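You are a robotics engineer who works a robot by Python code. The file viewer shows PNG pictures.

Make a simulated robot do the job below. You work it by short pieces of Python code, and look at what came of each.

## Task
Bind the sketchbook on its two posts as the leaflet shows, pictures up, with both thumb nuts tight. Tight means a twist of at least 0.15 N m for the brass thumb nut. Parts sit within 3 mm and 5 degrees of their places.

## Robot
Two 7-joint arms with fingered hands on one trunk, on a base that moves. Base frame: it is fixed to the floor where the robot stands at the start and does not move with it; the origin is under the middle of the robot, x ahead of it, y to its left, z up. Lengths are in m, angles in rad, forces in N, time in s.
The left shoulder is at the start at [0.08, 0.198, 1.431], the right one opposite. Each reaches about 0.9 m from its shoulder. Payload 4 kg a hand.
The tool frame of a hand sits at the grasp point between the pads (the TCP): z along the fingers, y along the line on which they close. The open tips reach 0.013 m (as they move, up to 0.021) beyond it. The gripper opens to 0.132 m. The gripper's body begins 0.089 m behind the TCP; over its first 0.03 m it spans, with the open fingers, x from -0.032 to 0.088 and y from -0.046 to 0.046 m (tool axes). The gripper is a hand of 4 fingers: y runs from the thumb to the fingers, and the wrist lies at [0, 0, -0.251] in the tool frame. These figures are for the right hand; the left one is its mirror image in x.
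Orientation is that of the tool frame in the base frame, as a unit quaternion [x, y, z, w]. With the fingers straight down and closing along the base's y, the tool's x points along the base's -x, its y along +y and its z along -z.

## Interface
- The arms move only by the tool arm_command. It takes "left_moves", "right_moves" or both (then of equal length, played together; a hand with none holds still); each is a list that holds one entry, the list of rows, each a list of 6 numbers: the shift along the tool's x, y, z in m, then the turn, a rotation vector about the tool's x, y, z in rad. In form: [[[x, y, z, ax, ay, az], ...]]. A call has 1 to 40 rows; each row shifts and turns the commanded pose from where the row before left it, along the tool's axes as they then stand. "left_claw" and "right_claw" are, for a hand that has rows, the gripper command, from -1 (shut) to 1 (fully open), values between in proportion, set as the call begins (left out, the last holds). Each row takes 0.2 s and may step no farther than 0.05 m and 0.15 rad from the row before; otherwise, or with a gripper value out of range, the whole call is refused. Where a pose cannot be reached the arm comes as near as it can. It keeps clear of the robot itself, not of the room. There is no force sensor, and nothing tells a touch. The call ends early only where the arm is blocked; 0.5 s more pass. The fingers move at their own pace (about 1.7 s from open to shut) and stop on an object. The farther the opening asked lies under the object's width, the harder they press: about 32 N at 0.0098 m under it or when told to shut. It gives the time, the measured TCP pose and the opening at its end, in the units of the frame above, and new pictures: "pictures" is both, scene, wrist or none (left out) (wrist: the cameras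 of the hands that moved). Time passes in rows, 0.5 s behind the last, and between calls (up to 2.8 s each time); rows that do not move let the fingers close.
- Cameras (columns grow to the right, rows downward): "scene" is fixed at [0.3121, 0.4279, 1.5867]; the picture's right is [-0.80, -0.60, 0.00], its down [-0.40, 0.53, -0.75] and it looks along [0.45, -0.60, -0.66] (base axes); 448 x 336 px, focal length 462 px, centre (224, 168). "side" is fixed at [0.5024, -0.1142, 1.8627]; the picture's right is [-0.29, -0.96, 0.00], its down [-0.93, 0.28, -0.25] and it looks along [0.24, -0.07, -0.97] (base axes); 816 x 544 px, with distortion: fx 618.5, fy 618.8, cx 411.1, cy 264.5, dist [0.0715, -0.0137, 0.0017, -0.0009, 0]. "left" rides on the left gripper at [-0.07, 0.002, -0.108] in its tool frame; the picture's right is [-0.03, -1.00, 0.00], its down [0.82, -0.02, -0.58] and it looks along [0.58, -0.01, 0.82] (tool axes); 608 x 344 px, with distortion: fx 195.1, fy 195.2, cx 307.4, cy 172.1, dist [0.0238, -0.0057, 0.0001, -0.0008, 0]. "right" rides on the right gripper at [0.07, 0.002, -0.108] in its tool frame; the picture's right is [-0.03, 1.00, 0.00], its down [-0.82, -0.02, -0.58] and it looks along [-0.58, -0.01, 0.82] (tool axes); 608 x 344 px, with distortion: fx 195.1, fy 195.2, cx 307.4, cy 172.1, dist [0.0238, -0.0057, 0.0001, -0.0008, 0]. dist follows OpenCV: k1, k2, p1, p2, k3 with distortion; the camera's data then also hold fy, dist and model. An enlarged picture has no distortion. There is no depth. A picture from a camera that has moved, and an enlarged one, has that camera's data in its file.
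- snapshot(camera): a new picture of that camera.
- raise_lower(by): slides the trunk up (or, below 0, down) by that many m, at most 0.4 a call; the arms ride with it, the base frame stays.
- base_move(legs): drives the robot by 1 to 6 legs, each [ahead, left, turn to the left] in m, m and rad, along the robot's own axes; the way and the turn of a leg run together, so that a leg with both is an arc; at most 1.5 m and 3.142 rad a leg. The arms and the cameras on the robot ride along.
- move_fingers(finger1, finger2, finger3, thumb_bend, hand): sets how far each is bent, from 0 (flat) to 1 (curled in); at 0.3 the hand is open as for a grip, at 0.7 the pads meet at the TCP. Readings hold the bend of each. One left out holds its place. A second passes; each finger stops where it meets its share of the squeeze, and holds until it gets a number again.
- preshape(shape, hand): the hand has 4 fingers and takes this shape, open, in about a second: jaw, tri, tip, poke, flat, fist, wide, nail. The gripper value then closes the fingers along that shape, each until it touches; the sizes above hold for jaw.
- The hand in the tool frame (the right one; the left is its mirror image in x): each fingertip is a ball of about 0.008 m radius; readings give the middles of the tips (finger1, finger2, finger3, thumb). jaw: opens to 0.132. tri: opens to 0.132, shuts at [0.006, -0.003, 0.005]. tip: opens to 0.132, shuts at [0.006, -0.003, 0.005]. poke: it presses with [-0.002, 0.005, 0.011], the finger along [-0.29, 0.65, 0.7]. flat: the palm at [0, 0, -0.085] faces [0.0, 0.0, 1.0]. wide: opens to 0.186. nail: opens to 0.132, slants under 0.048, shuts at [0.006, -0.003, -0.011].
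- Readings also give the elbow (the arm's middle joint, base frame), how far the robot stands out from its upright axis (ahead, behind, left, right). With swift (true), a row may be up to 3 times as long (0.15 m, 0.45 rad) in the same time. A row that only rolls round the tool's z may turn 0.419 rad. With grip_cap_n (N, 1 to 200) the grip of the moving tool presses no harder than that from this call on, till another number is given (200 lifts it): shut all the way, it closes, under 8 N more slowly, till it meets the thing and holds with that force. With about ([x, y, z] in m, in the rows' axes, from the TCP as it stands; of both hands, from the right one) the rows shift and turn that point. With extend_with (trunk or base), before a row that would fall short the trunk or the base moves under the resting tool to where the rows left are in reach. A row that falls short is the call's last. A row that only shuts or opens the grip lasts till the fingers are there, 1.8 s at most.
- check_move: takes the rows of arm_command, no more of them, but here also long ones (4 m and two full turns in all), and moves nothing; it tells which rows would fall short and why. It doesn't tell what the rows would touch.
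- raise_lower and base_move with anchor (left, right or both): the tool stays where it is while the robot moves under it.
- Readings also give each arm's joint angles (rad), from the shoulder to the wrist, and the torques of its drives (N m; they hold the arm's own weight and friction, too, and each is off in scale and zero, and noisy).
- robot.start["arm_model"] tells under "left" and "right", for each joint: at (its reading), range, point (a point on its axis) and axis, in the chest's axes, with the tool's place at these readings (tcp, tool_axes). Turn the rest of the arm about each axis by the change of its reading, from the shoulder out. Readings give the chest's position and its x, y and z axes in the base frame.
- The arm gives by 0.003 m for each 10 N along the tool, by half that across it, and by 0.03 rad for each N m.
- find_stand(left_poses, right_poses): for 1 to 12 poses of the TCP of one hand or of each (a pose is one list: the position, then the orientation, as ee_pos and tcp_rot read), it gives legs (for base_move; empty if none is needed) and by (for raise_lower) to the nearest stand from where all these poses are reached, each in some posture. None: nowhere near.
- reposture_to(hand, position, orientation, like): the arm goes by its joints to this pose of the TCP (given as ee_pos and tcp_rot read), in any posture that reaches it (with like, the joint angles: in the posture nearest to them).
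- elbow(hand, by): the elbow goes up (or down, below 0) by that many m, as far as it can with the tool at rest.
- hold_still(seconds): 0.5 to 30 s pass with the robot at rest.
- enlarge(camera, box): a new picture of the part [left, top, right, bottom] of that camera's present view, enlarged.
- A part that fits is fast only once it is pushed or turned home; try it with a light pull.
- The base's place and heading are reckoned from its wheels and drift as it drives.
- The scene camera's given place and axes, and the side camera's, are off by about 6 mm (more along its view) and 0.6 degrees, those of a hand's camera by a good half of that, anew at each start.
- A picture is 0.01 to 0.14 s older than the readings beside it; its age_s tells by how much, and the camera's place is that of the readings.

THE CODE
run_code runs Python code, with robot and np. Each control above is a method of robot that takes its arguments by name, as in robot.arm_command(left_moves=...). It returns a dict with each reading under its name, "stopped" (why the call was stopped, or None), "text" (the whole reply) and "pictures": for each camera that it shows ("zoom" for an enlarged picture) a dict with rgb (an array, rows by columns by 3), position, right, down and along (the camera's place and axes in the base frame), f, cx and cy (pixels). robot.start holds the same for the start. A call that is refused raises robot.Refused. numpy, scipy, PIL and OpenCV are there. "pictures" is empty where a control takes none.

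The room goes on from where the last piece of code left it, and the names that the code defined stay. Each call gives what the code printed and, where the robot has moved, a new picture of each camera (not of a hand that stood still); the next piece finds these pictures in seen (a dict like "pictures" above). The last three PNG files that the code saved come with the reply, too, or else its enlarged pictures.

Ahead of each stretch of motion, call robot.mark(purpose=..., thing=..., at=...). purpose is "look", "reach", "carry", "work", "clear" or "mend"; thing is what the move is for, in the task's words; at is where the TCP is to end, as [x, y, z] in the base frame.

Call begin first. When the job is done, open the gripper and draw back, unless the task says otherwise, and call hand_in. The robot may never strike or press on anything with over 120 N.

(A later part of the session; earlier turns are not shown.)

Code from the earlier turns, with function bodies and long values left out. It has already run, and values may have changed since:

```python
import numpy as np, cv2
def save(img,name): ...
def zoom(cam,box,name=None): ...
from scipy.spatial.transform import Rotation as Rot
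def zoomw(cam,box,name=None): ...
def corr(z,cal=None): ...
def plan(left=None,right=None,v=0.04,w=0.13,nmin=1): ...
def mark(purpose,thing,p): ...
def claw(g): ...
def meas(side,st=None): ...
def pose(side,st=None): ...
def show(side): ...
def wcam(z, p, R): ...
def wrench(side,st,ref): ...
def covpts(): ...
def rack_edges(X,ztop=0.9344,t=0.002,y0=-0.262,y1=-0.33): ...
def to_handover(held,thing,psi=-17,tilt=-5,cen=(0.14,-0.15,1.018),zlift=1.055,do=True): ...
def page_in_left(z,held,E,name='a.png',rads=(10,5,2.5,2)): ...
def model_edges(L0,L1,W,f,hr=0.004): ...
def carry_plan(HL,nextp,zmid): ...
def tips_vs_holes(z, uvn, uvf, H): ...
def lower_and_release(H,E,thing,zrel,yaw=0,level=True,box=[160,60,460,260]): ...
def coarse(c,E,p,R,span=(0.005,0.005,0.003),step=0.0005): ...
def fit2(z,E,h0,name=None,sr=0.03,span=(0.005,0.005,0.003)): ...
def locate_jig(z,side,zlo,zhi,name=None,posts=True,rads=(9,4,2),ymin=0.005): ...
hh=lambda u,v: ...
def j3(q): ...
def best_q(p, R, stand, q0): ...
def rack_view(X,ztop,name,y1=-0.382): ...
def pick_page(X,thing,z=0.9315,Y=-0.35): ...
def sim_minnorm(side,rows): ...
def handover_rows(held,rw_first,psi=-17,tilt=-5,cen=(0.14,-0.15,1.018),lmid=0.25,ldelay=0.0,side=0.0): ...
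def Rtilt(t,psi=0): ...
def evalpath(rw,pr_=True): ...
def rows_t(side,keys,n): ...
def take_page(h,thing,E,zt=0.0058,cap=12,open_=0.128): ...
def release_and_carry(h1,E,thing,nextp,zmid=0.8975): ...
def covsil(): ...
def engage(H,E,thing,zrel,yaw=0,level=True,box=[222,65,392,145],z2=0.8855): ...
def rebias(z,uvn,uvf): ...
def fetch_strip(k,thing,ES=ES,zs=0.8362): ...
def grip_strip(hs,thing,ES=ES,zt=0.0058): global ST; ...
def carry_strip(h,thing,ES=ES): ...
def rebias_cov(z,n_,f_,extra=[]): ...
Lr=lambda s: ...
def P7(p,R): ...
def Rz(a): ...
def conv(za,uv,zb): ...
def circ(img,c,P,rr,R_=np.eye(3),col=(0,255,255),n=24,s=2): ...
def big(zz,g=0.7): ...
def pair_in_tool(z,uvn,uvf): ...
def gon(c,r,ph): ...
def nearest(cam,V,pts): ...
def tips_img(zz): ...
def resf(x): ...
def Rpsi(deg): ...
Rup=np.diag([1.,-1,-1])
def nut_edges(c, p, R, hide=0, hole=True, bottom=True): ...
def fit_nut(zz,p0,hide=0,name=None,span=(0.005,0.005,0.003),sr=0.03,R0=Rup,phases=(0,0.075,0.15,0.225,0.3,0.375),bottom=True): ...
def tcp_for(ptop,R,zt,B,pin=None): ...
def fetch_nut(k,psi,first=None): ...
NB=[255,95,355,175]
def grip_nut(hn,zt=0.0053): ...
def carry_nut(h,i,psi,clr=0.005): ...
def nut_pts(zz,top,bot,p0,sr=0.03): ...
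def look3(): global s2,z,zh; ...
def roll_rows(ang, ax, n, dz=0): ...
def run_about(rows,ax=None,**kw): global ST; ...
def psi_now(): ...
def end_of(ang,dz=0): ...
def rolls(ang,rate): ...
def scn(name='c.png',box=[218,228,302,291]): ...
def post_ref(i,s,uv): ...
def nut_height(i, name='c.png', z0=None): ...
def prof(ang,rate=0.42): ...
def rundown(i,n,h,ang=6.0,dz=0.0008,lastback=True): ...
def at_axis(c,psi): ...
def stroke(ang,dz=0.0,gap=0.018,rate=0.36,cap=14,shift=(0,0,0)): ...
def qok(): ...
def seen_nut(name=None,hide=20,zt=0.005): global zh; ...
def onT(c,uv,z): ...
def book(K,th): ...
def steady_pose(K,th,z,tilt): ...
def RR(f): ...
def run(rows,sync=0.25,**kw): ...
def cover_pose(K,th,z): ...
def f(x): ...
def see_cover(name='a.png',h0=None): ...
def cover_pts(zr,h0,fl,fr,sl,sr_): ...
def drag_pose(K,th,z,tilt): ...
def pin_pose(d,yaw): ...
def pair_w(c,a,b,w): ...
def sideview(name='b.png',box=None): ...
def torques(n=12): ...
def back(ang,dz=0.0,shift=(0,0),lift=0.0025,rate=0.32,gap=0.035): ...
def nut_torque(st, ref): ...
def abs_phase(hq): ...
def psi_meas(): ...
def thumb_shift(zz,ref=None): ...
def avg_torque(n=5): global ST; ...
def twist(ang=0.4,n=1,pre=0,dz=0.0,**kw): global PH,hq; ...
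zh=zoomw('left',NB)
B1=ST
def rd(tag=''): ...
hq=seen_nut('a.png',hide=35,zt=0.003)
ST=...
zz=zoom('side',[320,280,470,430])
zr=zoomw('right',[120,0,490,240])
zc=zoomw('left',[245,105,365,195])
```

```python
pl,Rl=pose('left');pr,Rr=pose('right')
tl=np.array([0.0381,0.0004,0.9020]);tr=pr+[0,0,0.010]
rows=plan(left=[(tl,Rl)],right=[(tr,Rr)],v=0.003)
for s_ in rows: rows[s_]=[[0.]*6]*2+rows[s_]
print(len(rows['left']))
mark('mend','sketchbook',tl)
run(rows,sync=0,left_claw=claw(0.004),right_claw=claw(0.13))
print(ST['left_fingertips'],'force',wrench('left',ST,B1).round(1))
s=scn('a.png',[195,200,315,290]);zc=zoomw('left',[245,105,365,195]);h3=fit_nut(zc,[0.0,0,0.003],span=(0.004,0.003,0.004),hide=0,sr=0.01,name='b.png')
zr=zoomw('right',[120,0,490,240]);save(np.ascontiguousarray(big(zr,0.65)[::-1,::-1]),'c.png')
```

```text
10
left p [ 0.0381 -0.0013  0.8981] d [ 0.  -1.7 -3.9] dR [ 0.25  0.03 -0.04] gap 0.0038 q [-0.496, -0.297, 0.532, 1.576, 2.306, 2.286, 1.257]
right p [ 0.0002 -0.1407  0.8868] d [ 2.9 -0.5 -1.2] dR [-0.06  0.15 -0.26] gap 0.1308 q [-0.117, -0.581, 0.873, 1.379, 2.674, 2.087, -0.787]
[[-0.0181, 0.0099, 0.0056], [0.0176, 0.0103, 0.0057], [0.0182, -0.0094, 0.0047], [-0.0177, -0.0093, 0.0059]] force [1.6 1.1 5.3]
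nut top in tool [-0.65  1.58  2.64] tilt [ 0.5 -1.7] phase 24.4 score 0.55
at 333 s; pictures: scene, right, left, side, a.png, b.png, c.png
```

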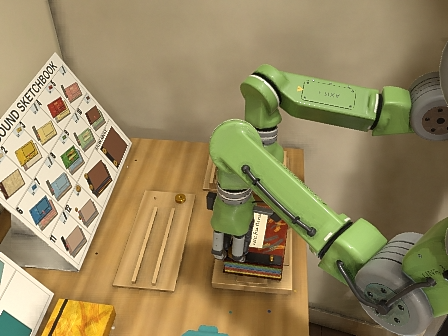

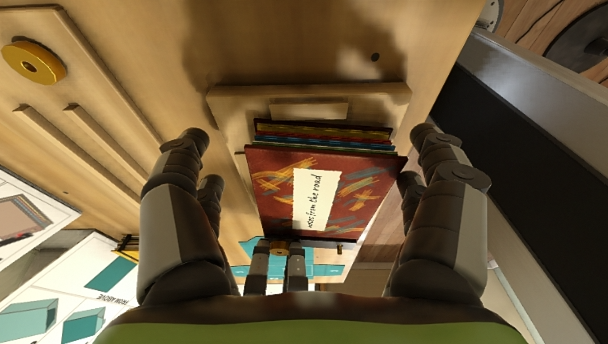

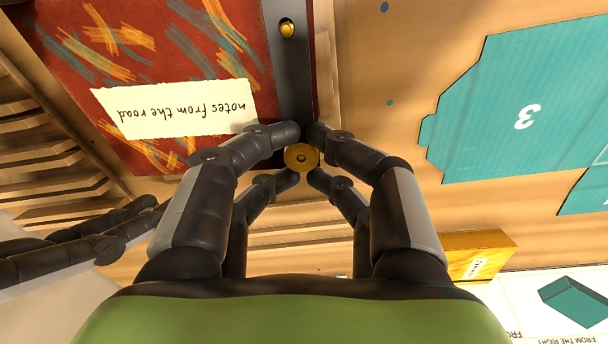

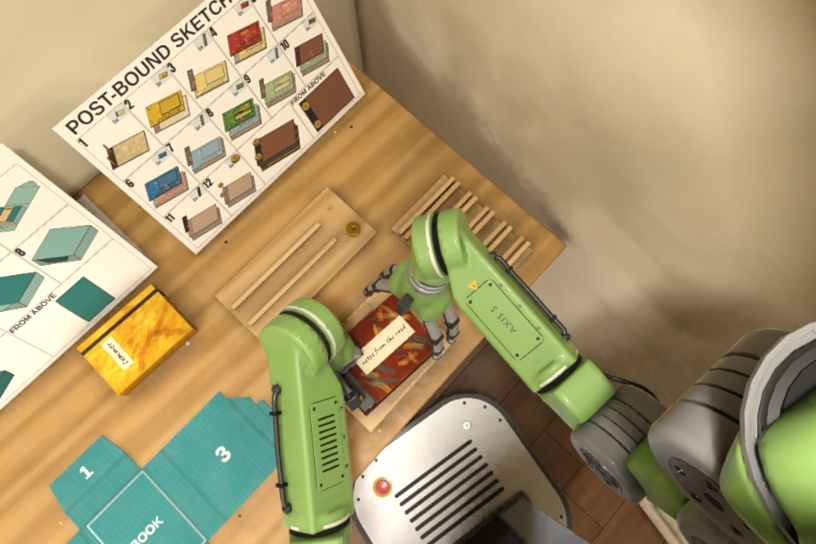

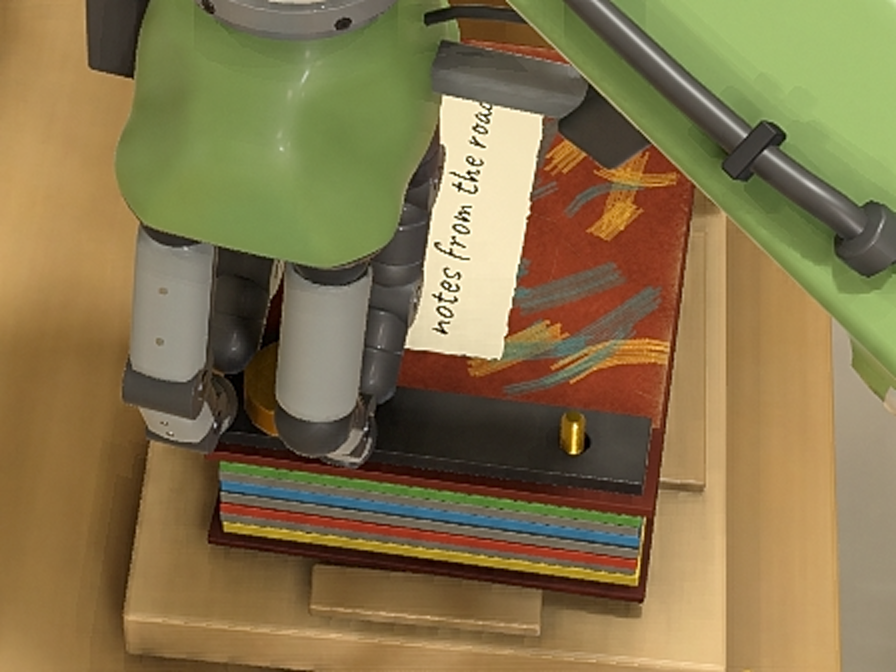

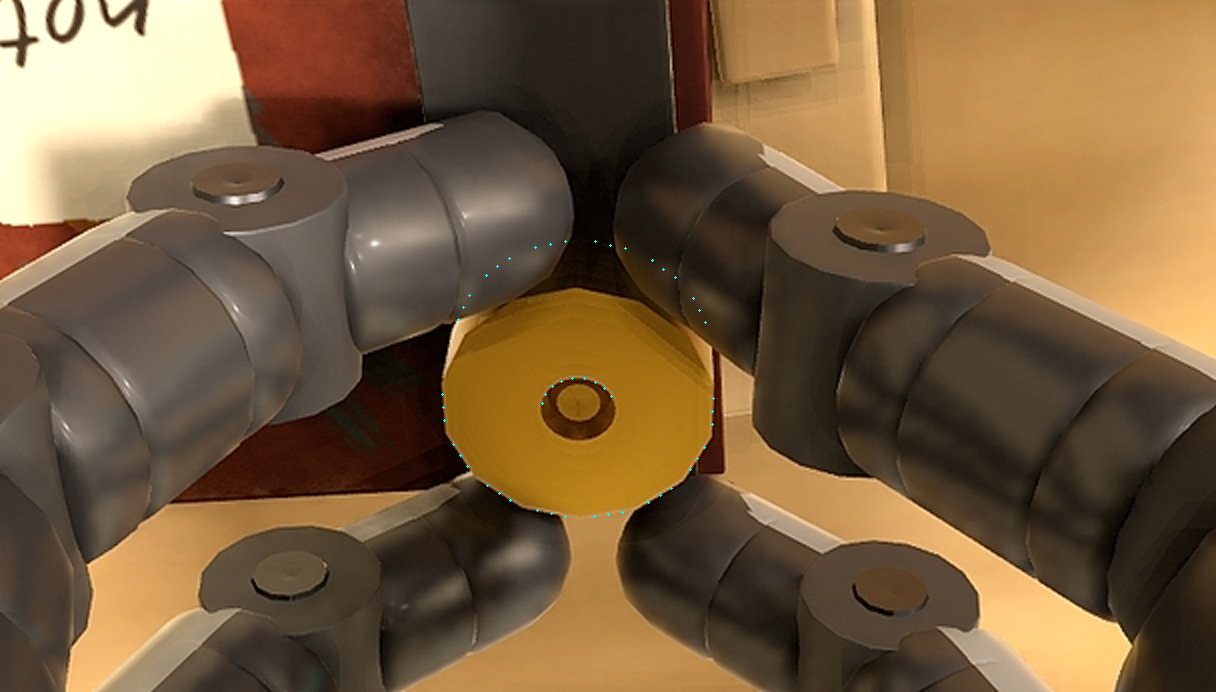

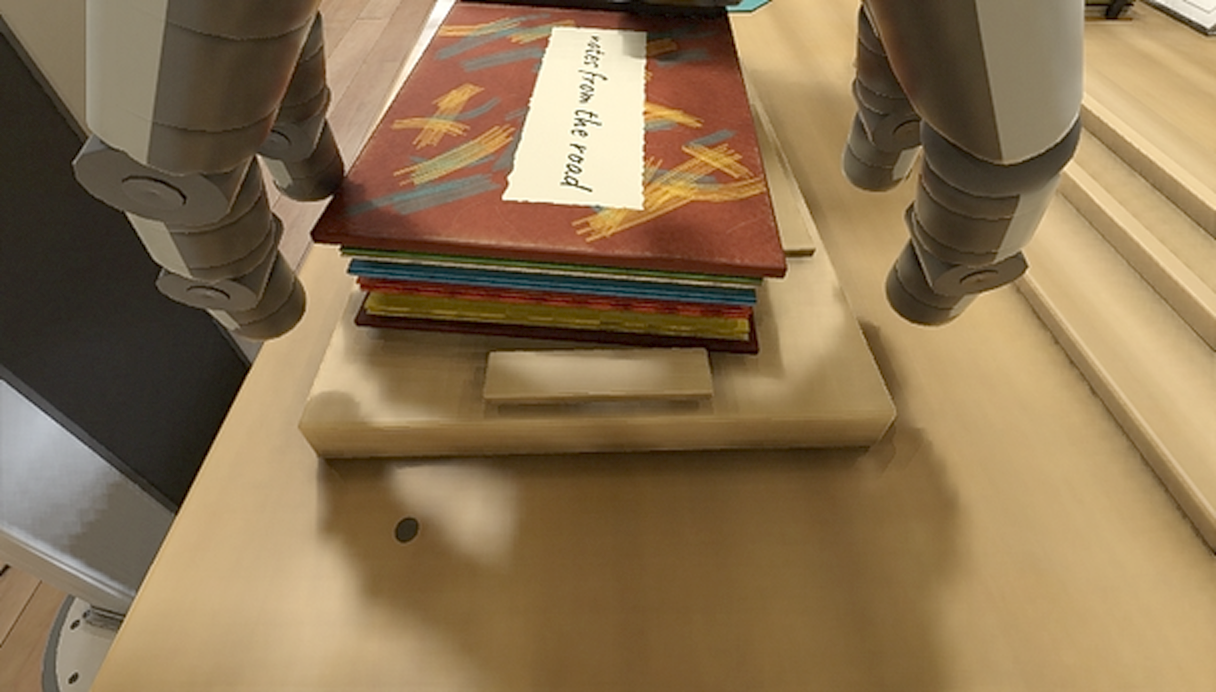

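```python
s=scn('a.png',[218,235,302,298]);zs=zoom('side',[320,300,456,436]);save(big(zs,0.7),'b.png');zr=zoomw('right',[220,80,430,200]);save(np.ascontiguousarray(big(zr,0.65)),'c.png')
```

```text
at 333 s; pictures: a.png, b.png, c.png
```

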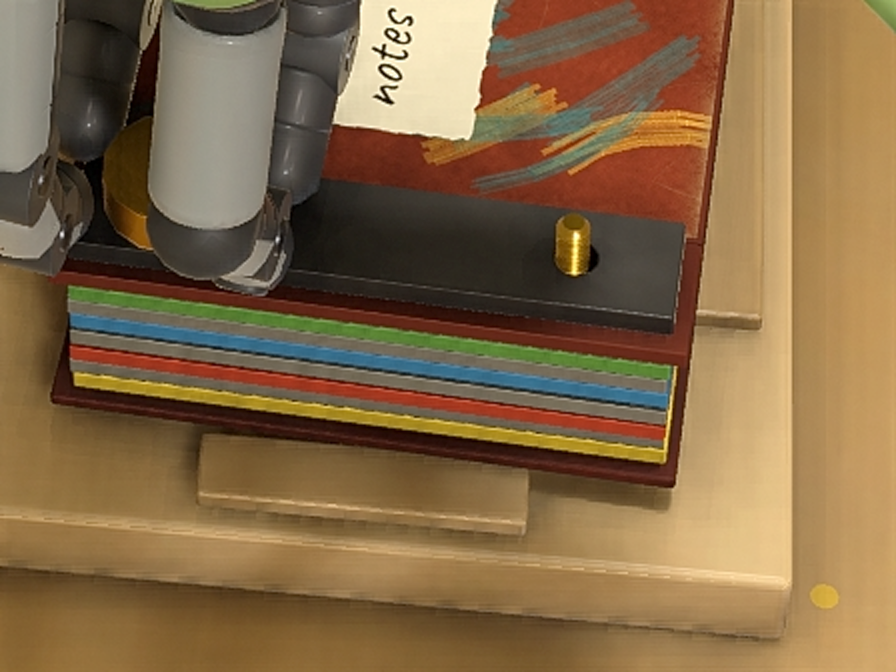

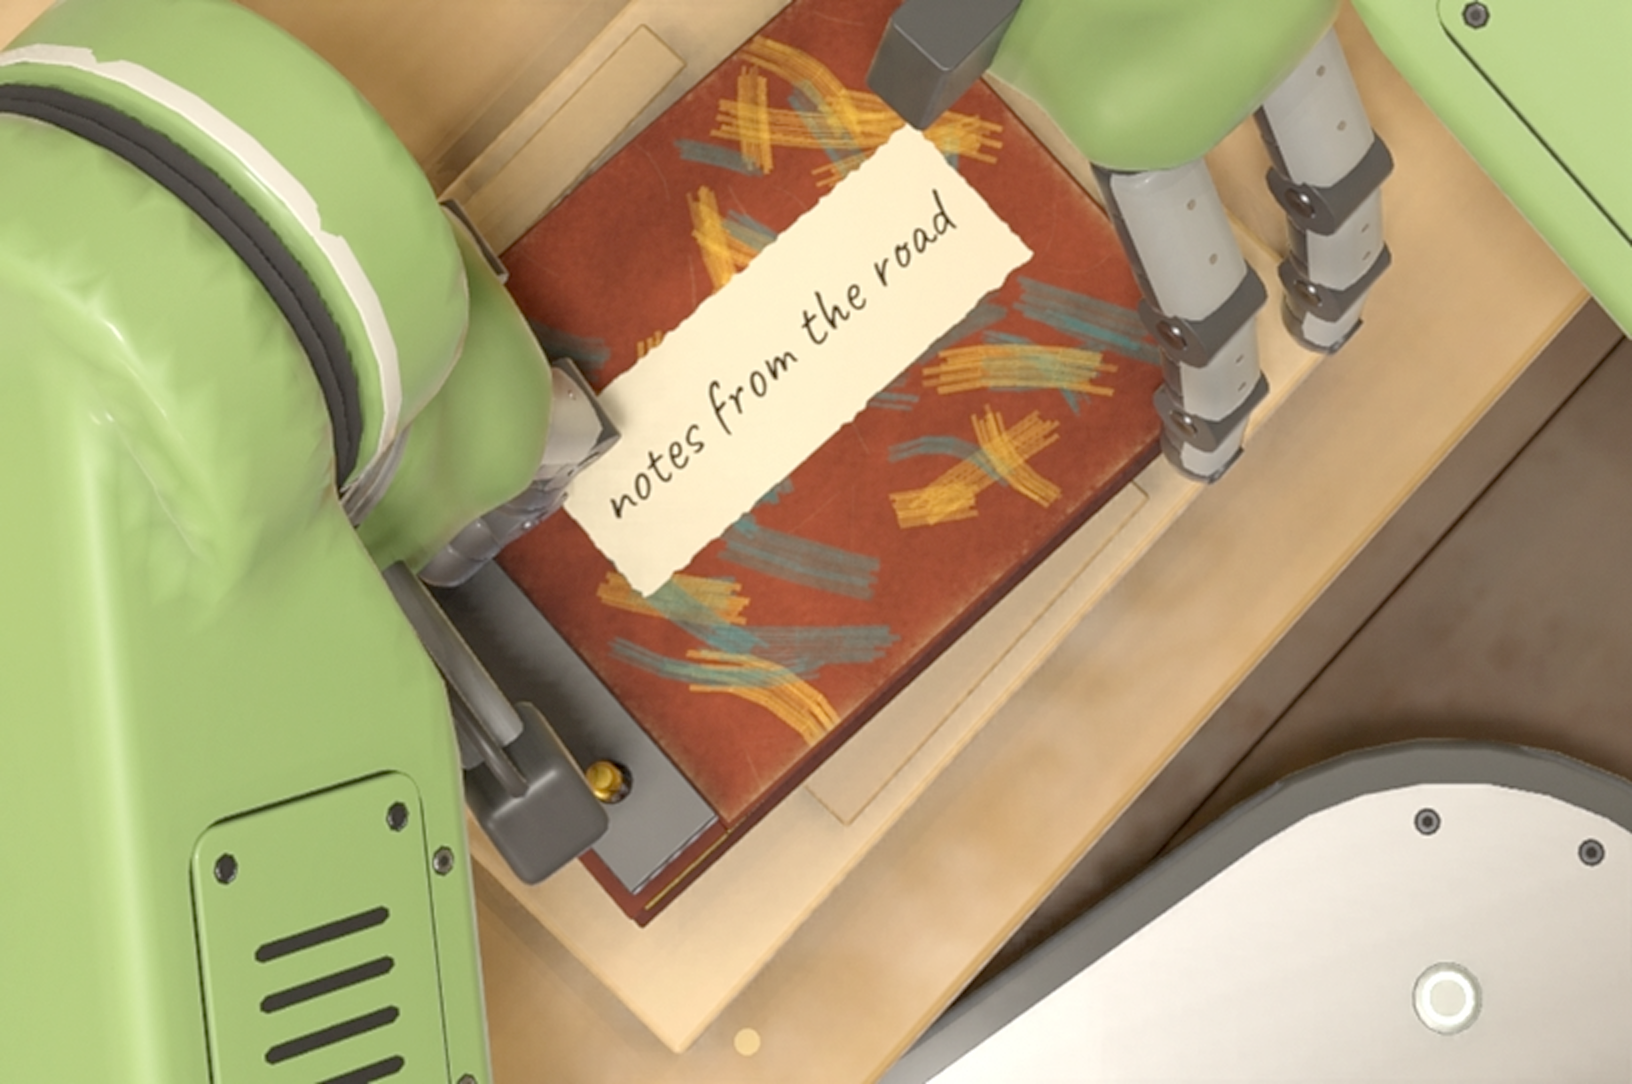

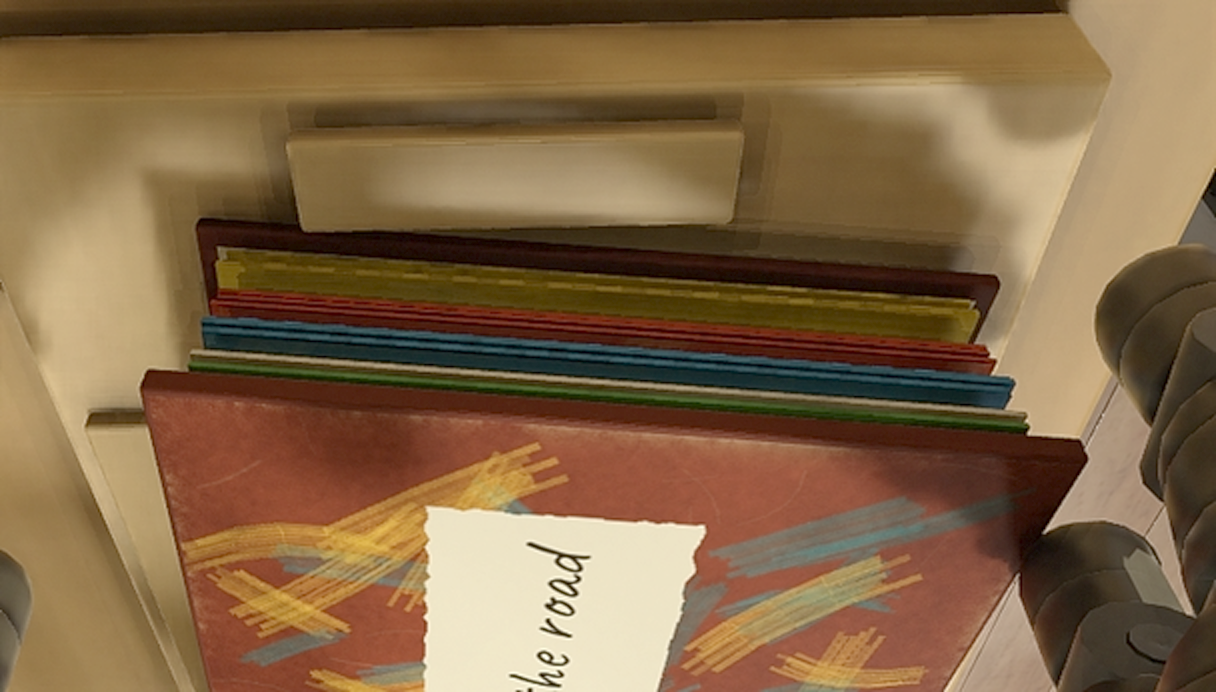

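```python
pm,Rm=meas('right');c=wcam(zr,pm,Rm)
for nm,uv,zs_ in (('front far',(140,388),(0.8745,)),('front near',(1087,457),(0.8745,0.8775)),('back far',(198,219),(0.8337,)),('back near',(997,277),(0.8337,0.8367)),('fence in L',(303,232),(0.8367,)),('fence in R',(735,222),(0.8367,)),('far fence end',(87,424),(0.8367,))):
    for z_ in zs_: print(nm,z_,onT(c,uv,z_).round(4))
c2=corr(s)
for nm,uv,zs_ in (('back far spine',(53,405),(0.8337,)),('back near spine',(676,486),(0.8337,0.8367)),('fence in L',(201,434),(0.8367,)),('fence in R',(528,472),(0.8367,)),('post',(574,224),(0.8905,0.893)),('strip near',(673,315),(0.8798,0.8828))):
    for z_ in zs_: print(nm,z_,onT(c2,uv,z_).round(4))
print(meas('right')[0],meas('right')[1].round(3),pose('right')[0])
```

```text
front far 0.8745 [ 0.0439 -0.1478  0.8745]
front near 0.8745 [-0.0739 -0.1329  0.8745]
front near 0.8775 [-0.0717 -0.136   0.8775]
back far 0.8337 [ 0.0448 -0.144   0.8337]
back near 0.8337 [-0.0749 -0.1307  0.8337]
back near 0.8367 [-0.0734 -0.1329  0.8367]
fence in L 0.8367 [ 0.0293 -0.1434  0.8367]
fence in R 0.8367 [-0.0327 -0.1435  0.8367]
far fence end 0.8367 [ 0.0716 -0.1065  0.8367]
back far spine 0.8337 [0.0584 0.0082 0.8337]
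back near spine 0.8337 [-0.0571  0.0135  0.8337]
back near spine 0.8367 [-0.0569  0.0156  0.8367]
fence in L 0.8367 [0.0303 0.0138 0.8367]
fence in R 0.8367 [-0.0299  0.0155  0.8367]
post 0.8905 [-0.0342  0.0006  0.8905]
post 0.893 [-0.0341  0.0026  0.893 ]
strip near 0.8798 [-0.0528  0.0104  0.8798]
strip near 0.8828 [-0.0526  0.0127  0.8828]
[ 0.0002 -0.1407  0.8868] [[ 0.004 -1.    -0.004]
 [-0.971 -0.005  0.241]
 [-0.241  0.003 -0.971]] [-0.0027 -0.1402  0.888 ]
at 333 s; pictures: none, as the robot has not moved
```

```python
pl,Rl=pose('left');pr,Rr=pose('right')
t1=np.array([-0.0100,-0.1402,0.8790]);t2=np.array([-0.0012,-0.1402,0.8775])
mark('mend','sketchbook',t2)
rows=plan(right=[(pr+[-0.0075,0,-0.001],Rr),(t1,Rr)],v=0.007);print(len(rows['right']))
run(rows,sync=0)
print('force',wrench('right',ST,ST).round(1),ST['right_fingertips'])
zr=zoomw('right',[120,0,490,240]);save(np.ascontiguousarray(big(zr,0.65)[::-1,::-1]),'c.png')
```

```text
5
right p [-0.0079 -0.1397  0.8779] d [ 2.1  0.5 -1.1] dR [ 0.03  0.22 -0.36] gap 0.13 q [-0.115, -0.593, 0.852, 1.388, 2.693, 2.056, -0.775]
force [0. 0. 0.] [[0.0176, 0.0725, 0.0051], [-0.0186, 0.0737, 0.0045], [-0.0183, -0.0725, 0.0053], [0.0178, -0.073, 0.0055]]
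at 334 s; pictures: scene, right, side, c.png
```

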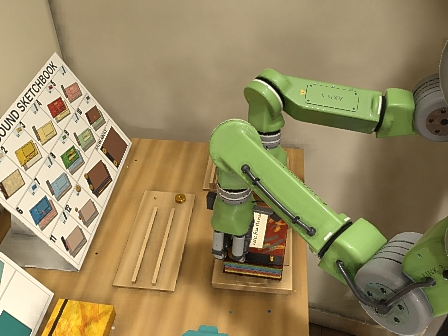

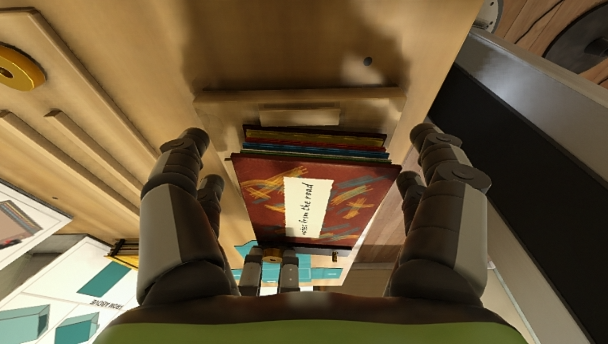

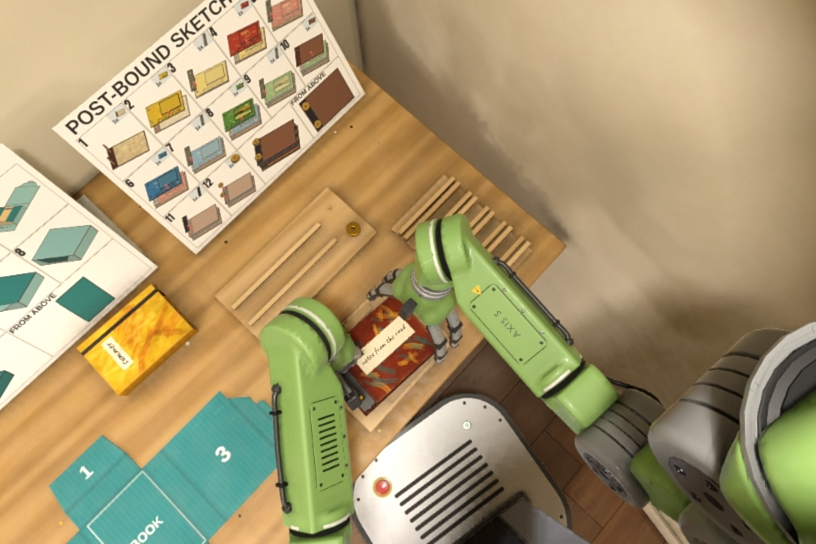

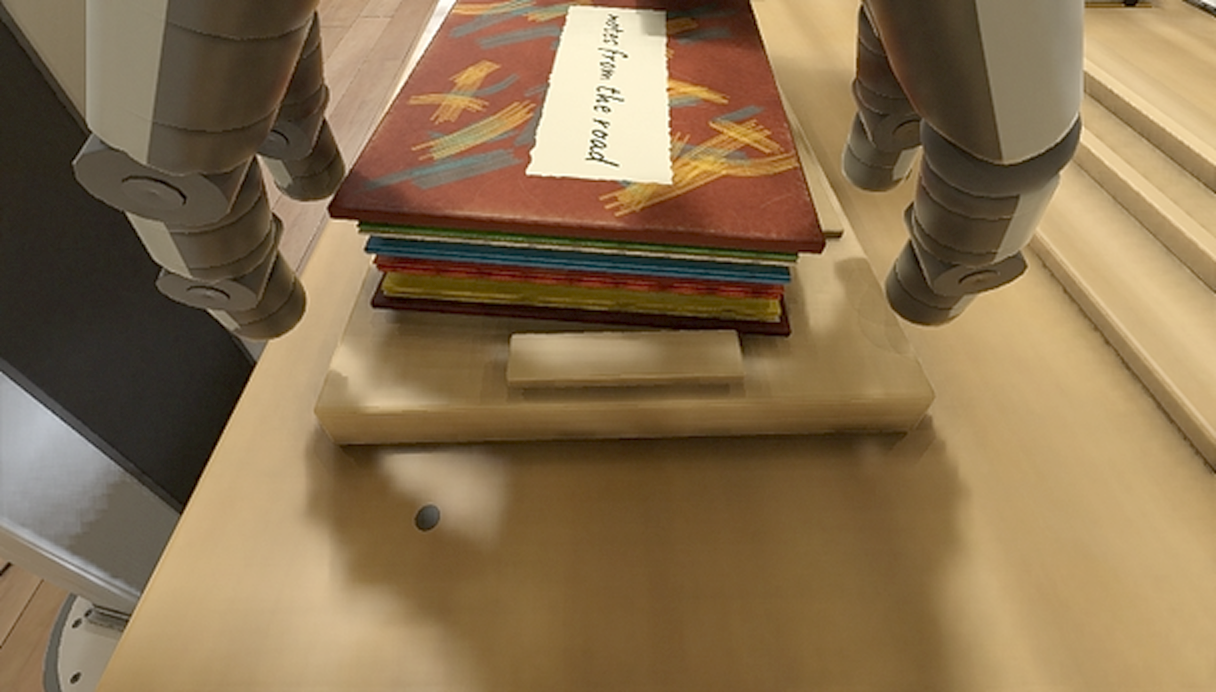

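```python
pl,Rl=pose('left');pr,Rr=pose('right')
t2=np.array([-0.0008,-0.1402,0.8780])
rows=plan(left=[(pl+[0,0.002,0],Rl)],right=[(t2,Rr)],v=0.0025)
for s_ in rows: rows[s_]=[[0.]*6]+rows[s_]
mark('mend','sketchbook',t2);ref=ST
run(rows,sync=0,right_claw=claw(0.109),grip_cap_n=20)
print('force R',wrench('right',ST,ref).round(1),'L',wrench('left',ST,B1).round(1),ST['right_fingertips'])
s=scn('a.png',[218,235,302,298]);zc=zoomw('left',[245,105,365,195]);h3=fit_nut(zc,[0.0,0,0.003],span=(0.004,0.003,0.004),hide=0,sr=0.01,name='b.png')
zr=zoomw('right',[120,0,490,240]);save(np.ascontiguousarray(big(zr,0.65)[::-1,::-1]),'c.png')
```

```text
left p [0.0369 0.0033 0.8965] d [-1.2  0.9 -5.5] dR [0.44 0.2  0.2 ] gap 0.0041 q [-0.49, -0.302, 0.531, 1.581, 2.307, 2.285, 1.257]
right p [ 0.002  -0.1417  0.8777] d [ 2.8 -1.5 -0.3] dR [ 0.03  0.2  -0.26] gap 0.1087 q [-0.113, -0.559, 0.846, 1.36, 2.691, 2.058, -0.778]
force R [-1.8  0.1  0.3] L [ 1.2 -0.4 -0.8] [[0.0182, 0.0614, 0.0047], [-0.0181, 0.0642, 0.0046], [-0.0177, -0.0619, 0.005], [0.0173, -0.0625, 0.0053]]
nut top in tool [-0.08  2.88  4.32] tilt [-0.4  0.1] phase 20.2 score 0.62
at 337 s; pictures: scene, right, side, a.png, b.png, c.png
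```

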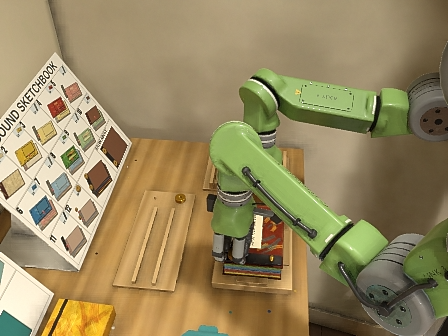

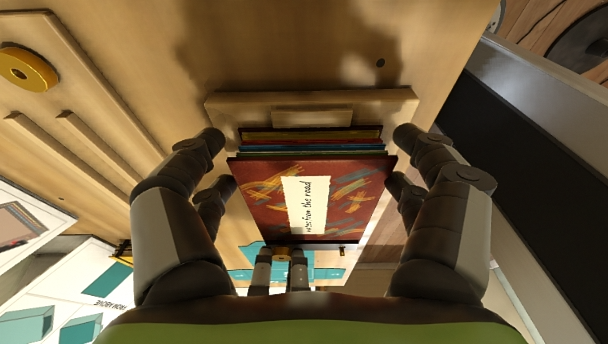

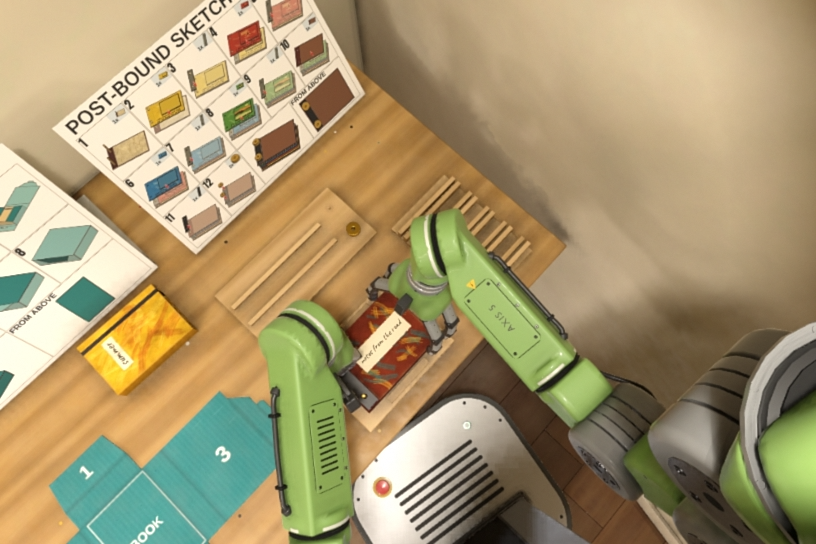

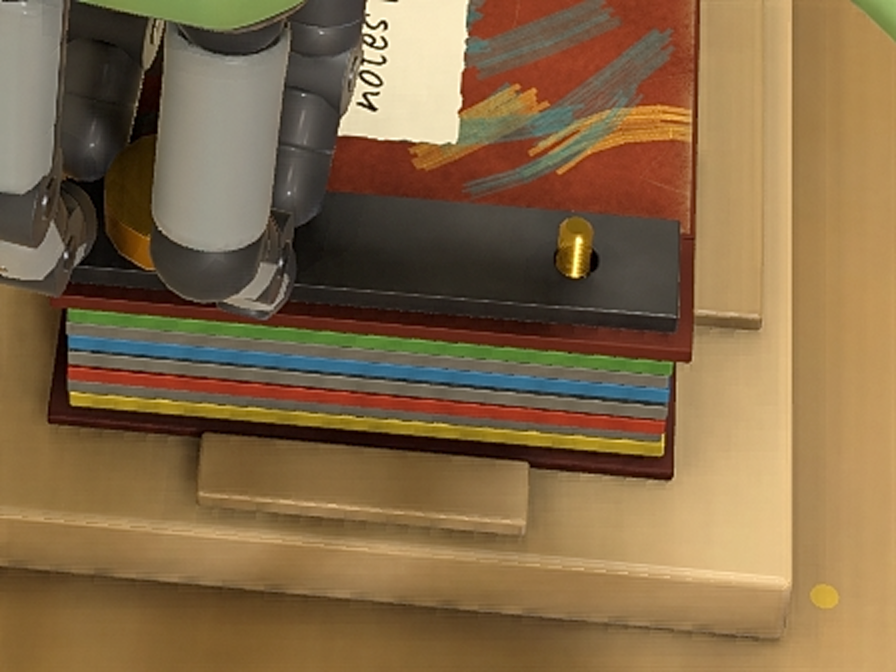

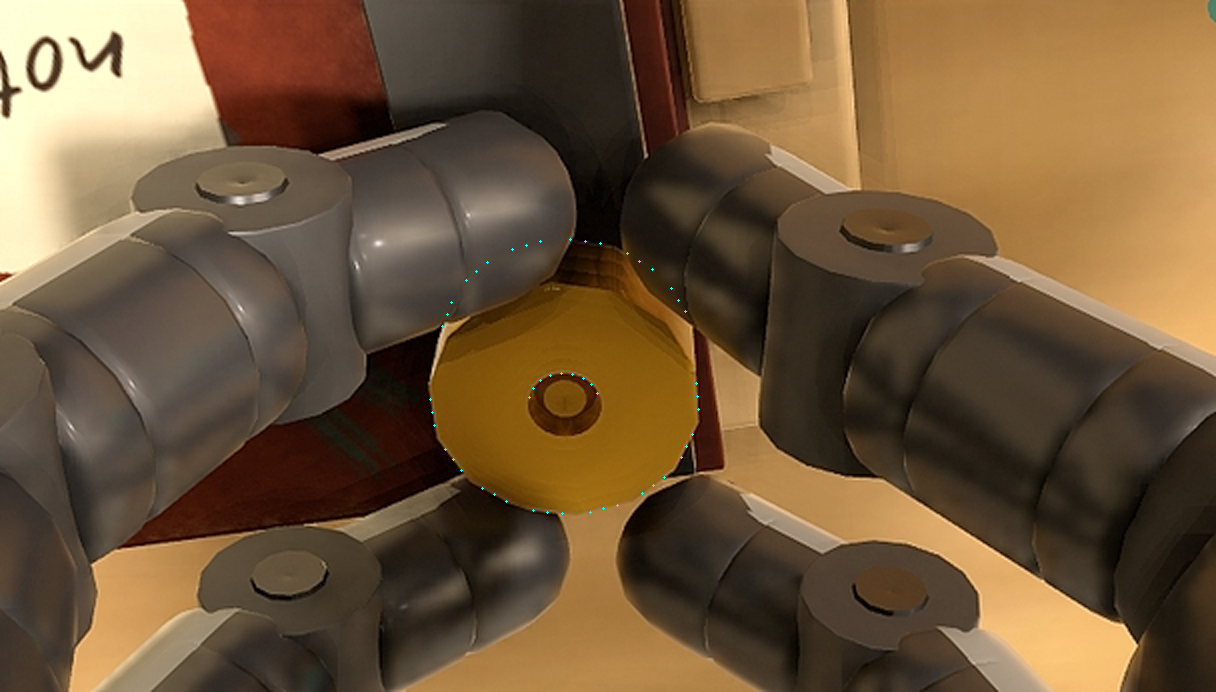

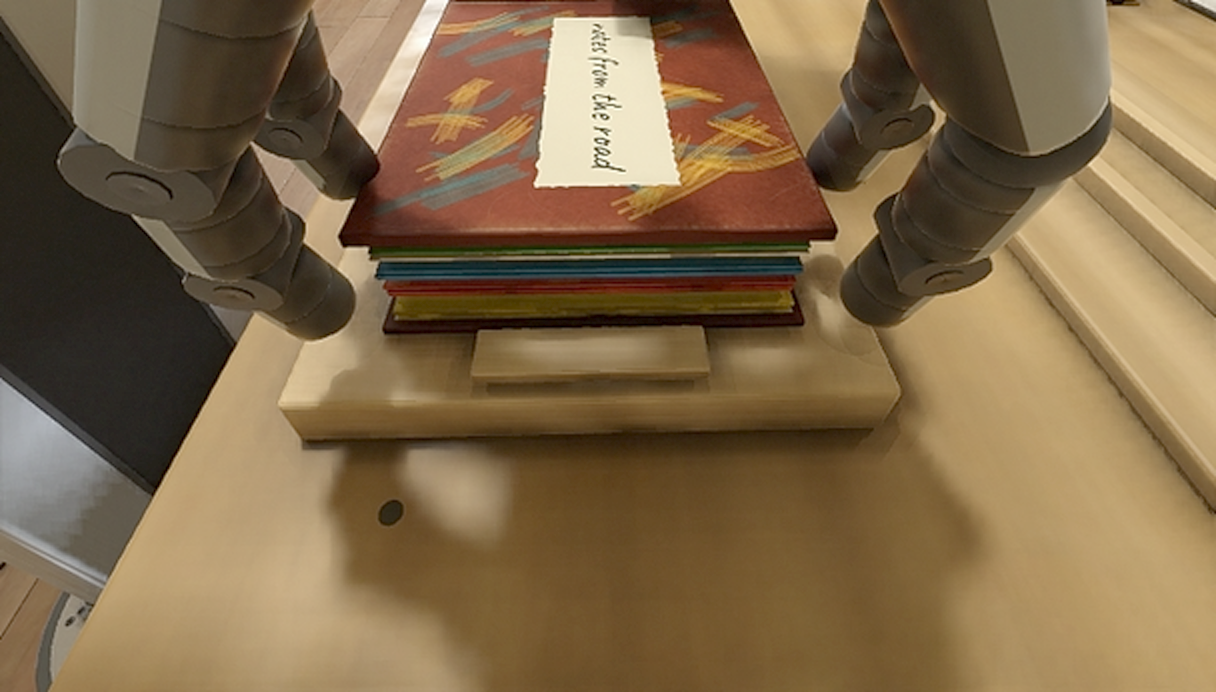

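```python
AXW=np.array([0.0,0.0004,0.0]);WB=[255,115,355,190]
def wnut(name='b.png',zt=0.0035):
    global zh,hq
    zh=zoomw('left',WB);hq=fit_nut(zh,[0.0,0.0004,zt],span=(0.003,0.003,0.003),hide=0,sr=0.01,name=name,bottom=False);return abs_phase(hq)
def rd(tag=''):
    f=np.array(ST['left_fingertips'])*1000
    print(tag,'t %.1f'%ST['clock'],'p',meas('left')[0].round(4),'tips',f.round(1).tolist(),'F',wrench('left',ST,B1).round(1),'J7',ST['left_joint torques'][6])
mark('work','brass thumb nut',pose('left')[0]+[0,-0.002,-0.001])
run_about([[0,0.0020,0.0012,0,0,0]],ax=AXW,grip_cap_n=200);rd()
print(wnut(None))
ST=robot.move_fingers(finger1=0.73,finger2=0.73,finger3=0.73,thumb_bend=0.73,hand='left');rd();print(ST['left_bend'])
ST=robot.hold_still(seconds=0.5);rd()
PH=wnut();print(PH);sideview('c.png')
```

```text
left p [0.036  0.001  0.8964] d [-1.7  0.5 -4.4] dR [0.44 0.2  0.2 ] gap 0.0041 q [-0.497, -0.3, 0.525, 1.58, 2.311, 2.279, 1.269]
  t 337.2 torques [0.1, 5.9, 9.87, 6.48, -0.04, 0.02, -0.1] tips [-0.0181, 0.0099, 0.0056] [-0.0187, -0.0101, 0.0046]
 t 337.2 p [0.036  0.001  0.8964] tips [[-18.1, 9.9, 5.6], [17.6, 10.3, 5.7], [18.2, -9.4, 4.7], [-18.7, -10.1, 4.6]] F [ 1.9 -1.6 -0.5] J7 -0.1
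nut top in tool [0.34 0.85 2.89] tilt [-0.2  0.2] phase 19.9 score 0.83
4.8991972167253905
 t 338.7 p [0.0361 0.0006 0.8965] tips [[-18.1, 7.4, 2.6], [18.7, 5.6, 2.9], [17.4, -6.3, 3.3], [-17.3, -6.1, 3.9]] F [ 1.  -1.1 -1.6] J7 -0.09
[0.71, 0.71, 0.71, 0.71]
 t 339.2 p [0.0361 0.0006 0.8965] tips [[-18.1, 7.4, 2.6], [18.7, 5.6, 2.9], [17.4, -6.3, 3.3], [-17.3, -6.1, 3.9]] F [0.5 0.9 0.7] J7 -0.03
nut top in tool [0.11 0.43 2.95] tilt [-0.2  0. ] phase 19.4 score 0.69
4.37448517566623
at 339 s; pictures: scene, left, side, b.png, c.png
```

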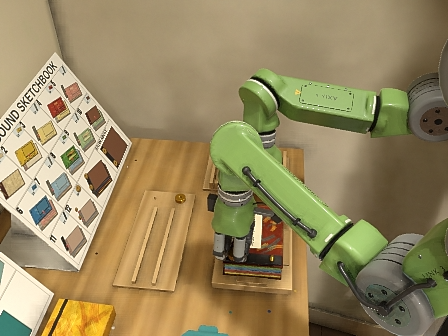

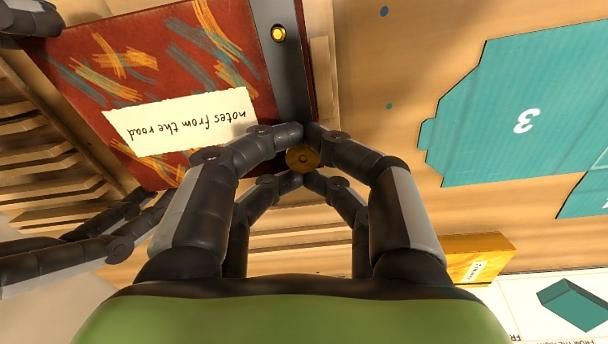

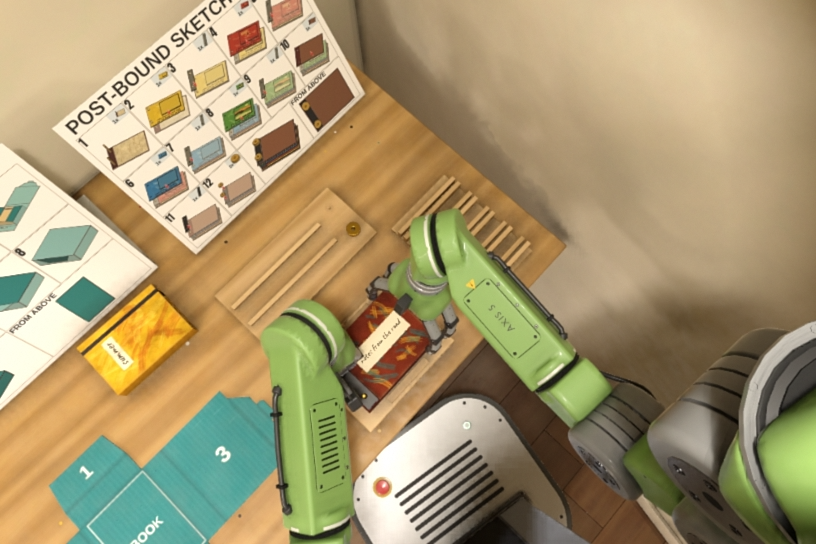

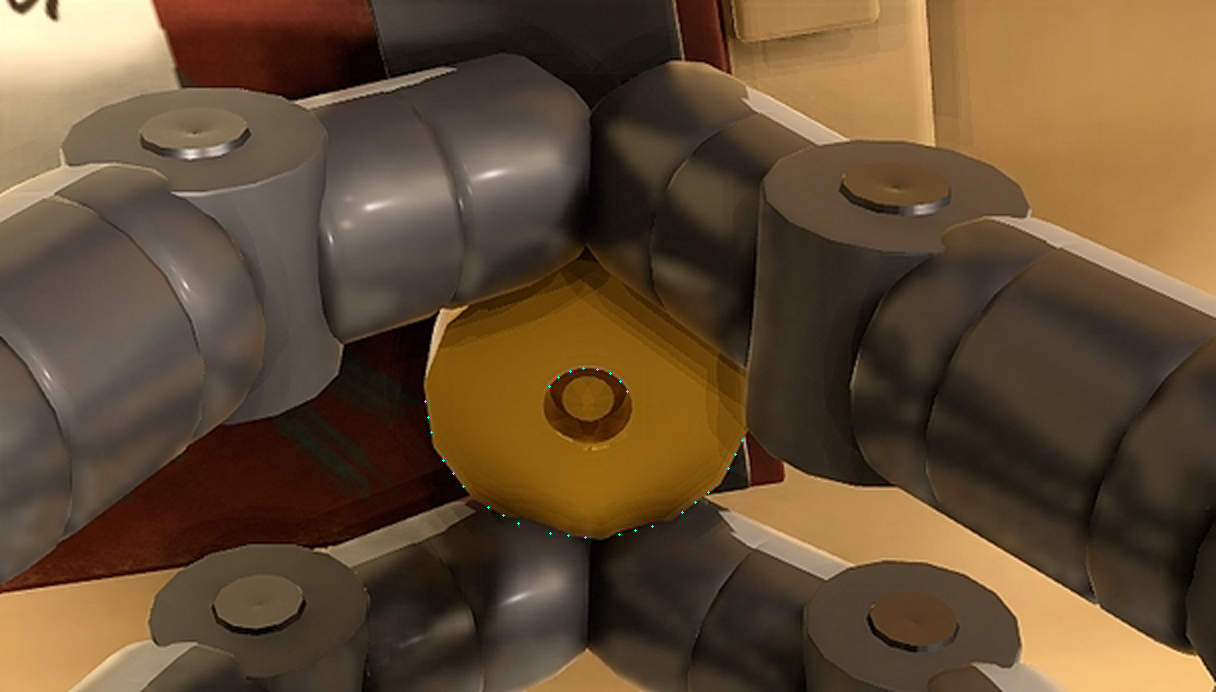

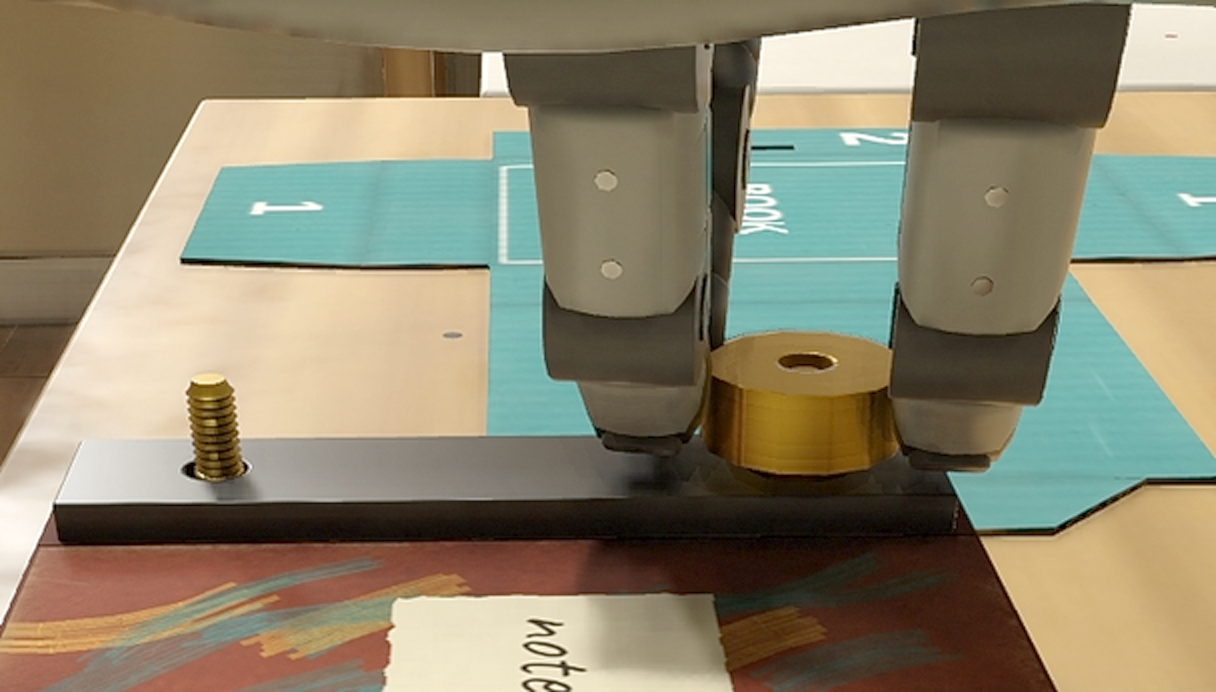

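```python
def wtwist(ang=0.35,n=1,dz=0.0,**kw):
    global PH
    mark('work','brass thumb nut',pose('left')[0]-[0,0,dz])
    run_about([[0,0,dz/n,0,0,ang/n]]*n,ax=AXW,swift=True,**kw);rd()
    ph=wnut(zt=float(np.clip(hq[0][2],0,0.006)))
    print('psi %.0f nut advanced %.1f (mod 25.7) of %.1f'%(psi_now(),(ph-PH+1.5)%(360/14)-1.5,np.degrees(ang)));PH=ph
ST=robot.move_fingers(finger1=0.76,finger2=0.76,finger3=0.76,thumb_bend=0.76,hand='left');rd();print(ST['left_bend'])
PH=wnut(None);print(PH)
wtwist(0.35,dz=0.002);sideview('c.png')
```

```text
t 340.1 p [0.0361 0.0006 0.8964] tips [[-17.7, 6.6, 2.1], [18.6, 6.3, 1.9], [18.2, -6.3, 1.7], [-17.5, -4.1, 2.5]] F [ 1.5 -0.2 -0.3] J7 -0.12
[0.71, 0.72, 0.72, 0.71]
nut top in tool [0.1  0.48 2.92] tilt [-0.3  0.1] phase 19.7 score 0.66
4.698673294008536
left p [ 0.0361 -0.      0.8935] d [-1.7 -0.4 -5.3] dR [-0.04  0.16  0.21] gap 0.0 q [-0.494, -0.316, 0.555, 1.555, 2.335, 2.251, 0.934]
  t 340.8 torques [0.24, 6.63, 9.65, 6.56, -0.06, -0.17, -0.09] tips [-0.018, 0.0079, 0.0028] [-0.0182, -0.0048, 0.0022]
 t 340.8 p [ 0.0361 -0.      0.8935] tips [[-18.0, 7.9, 2.8], [18.3, 6.3, 1.3], [18.2, -6.3, 1.7], [-18.2, -4.8, 2.2]] F [ 0.1 -0.3  1.4] J7 -0.09
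nut top in tool [ 0.11 -0.28  1.24] tilt [-0.  -0.1] phase 0.5 score 0.66
psi 149 nut advanced 0.9 (mod 25.7) of 20.1
at 341 s; pictures: scene, left, side, b.png, c.png
```

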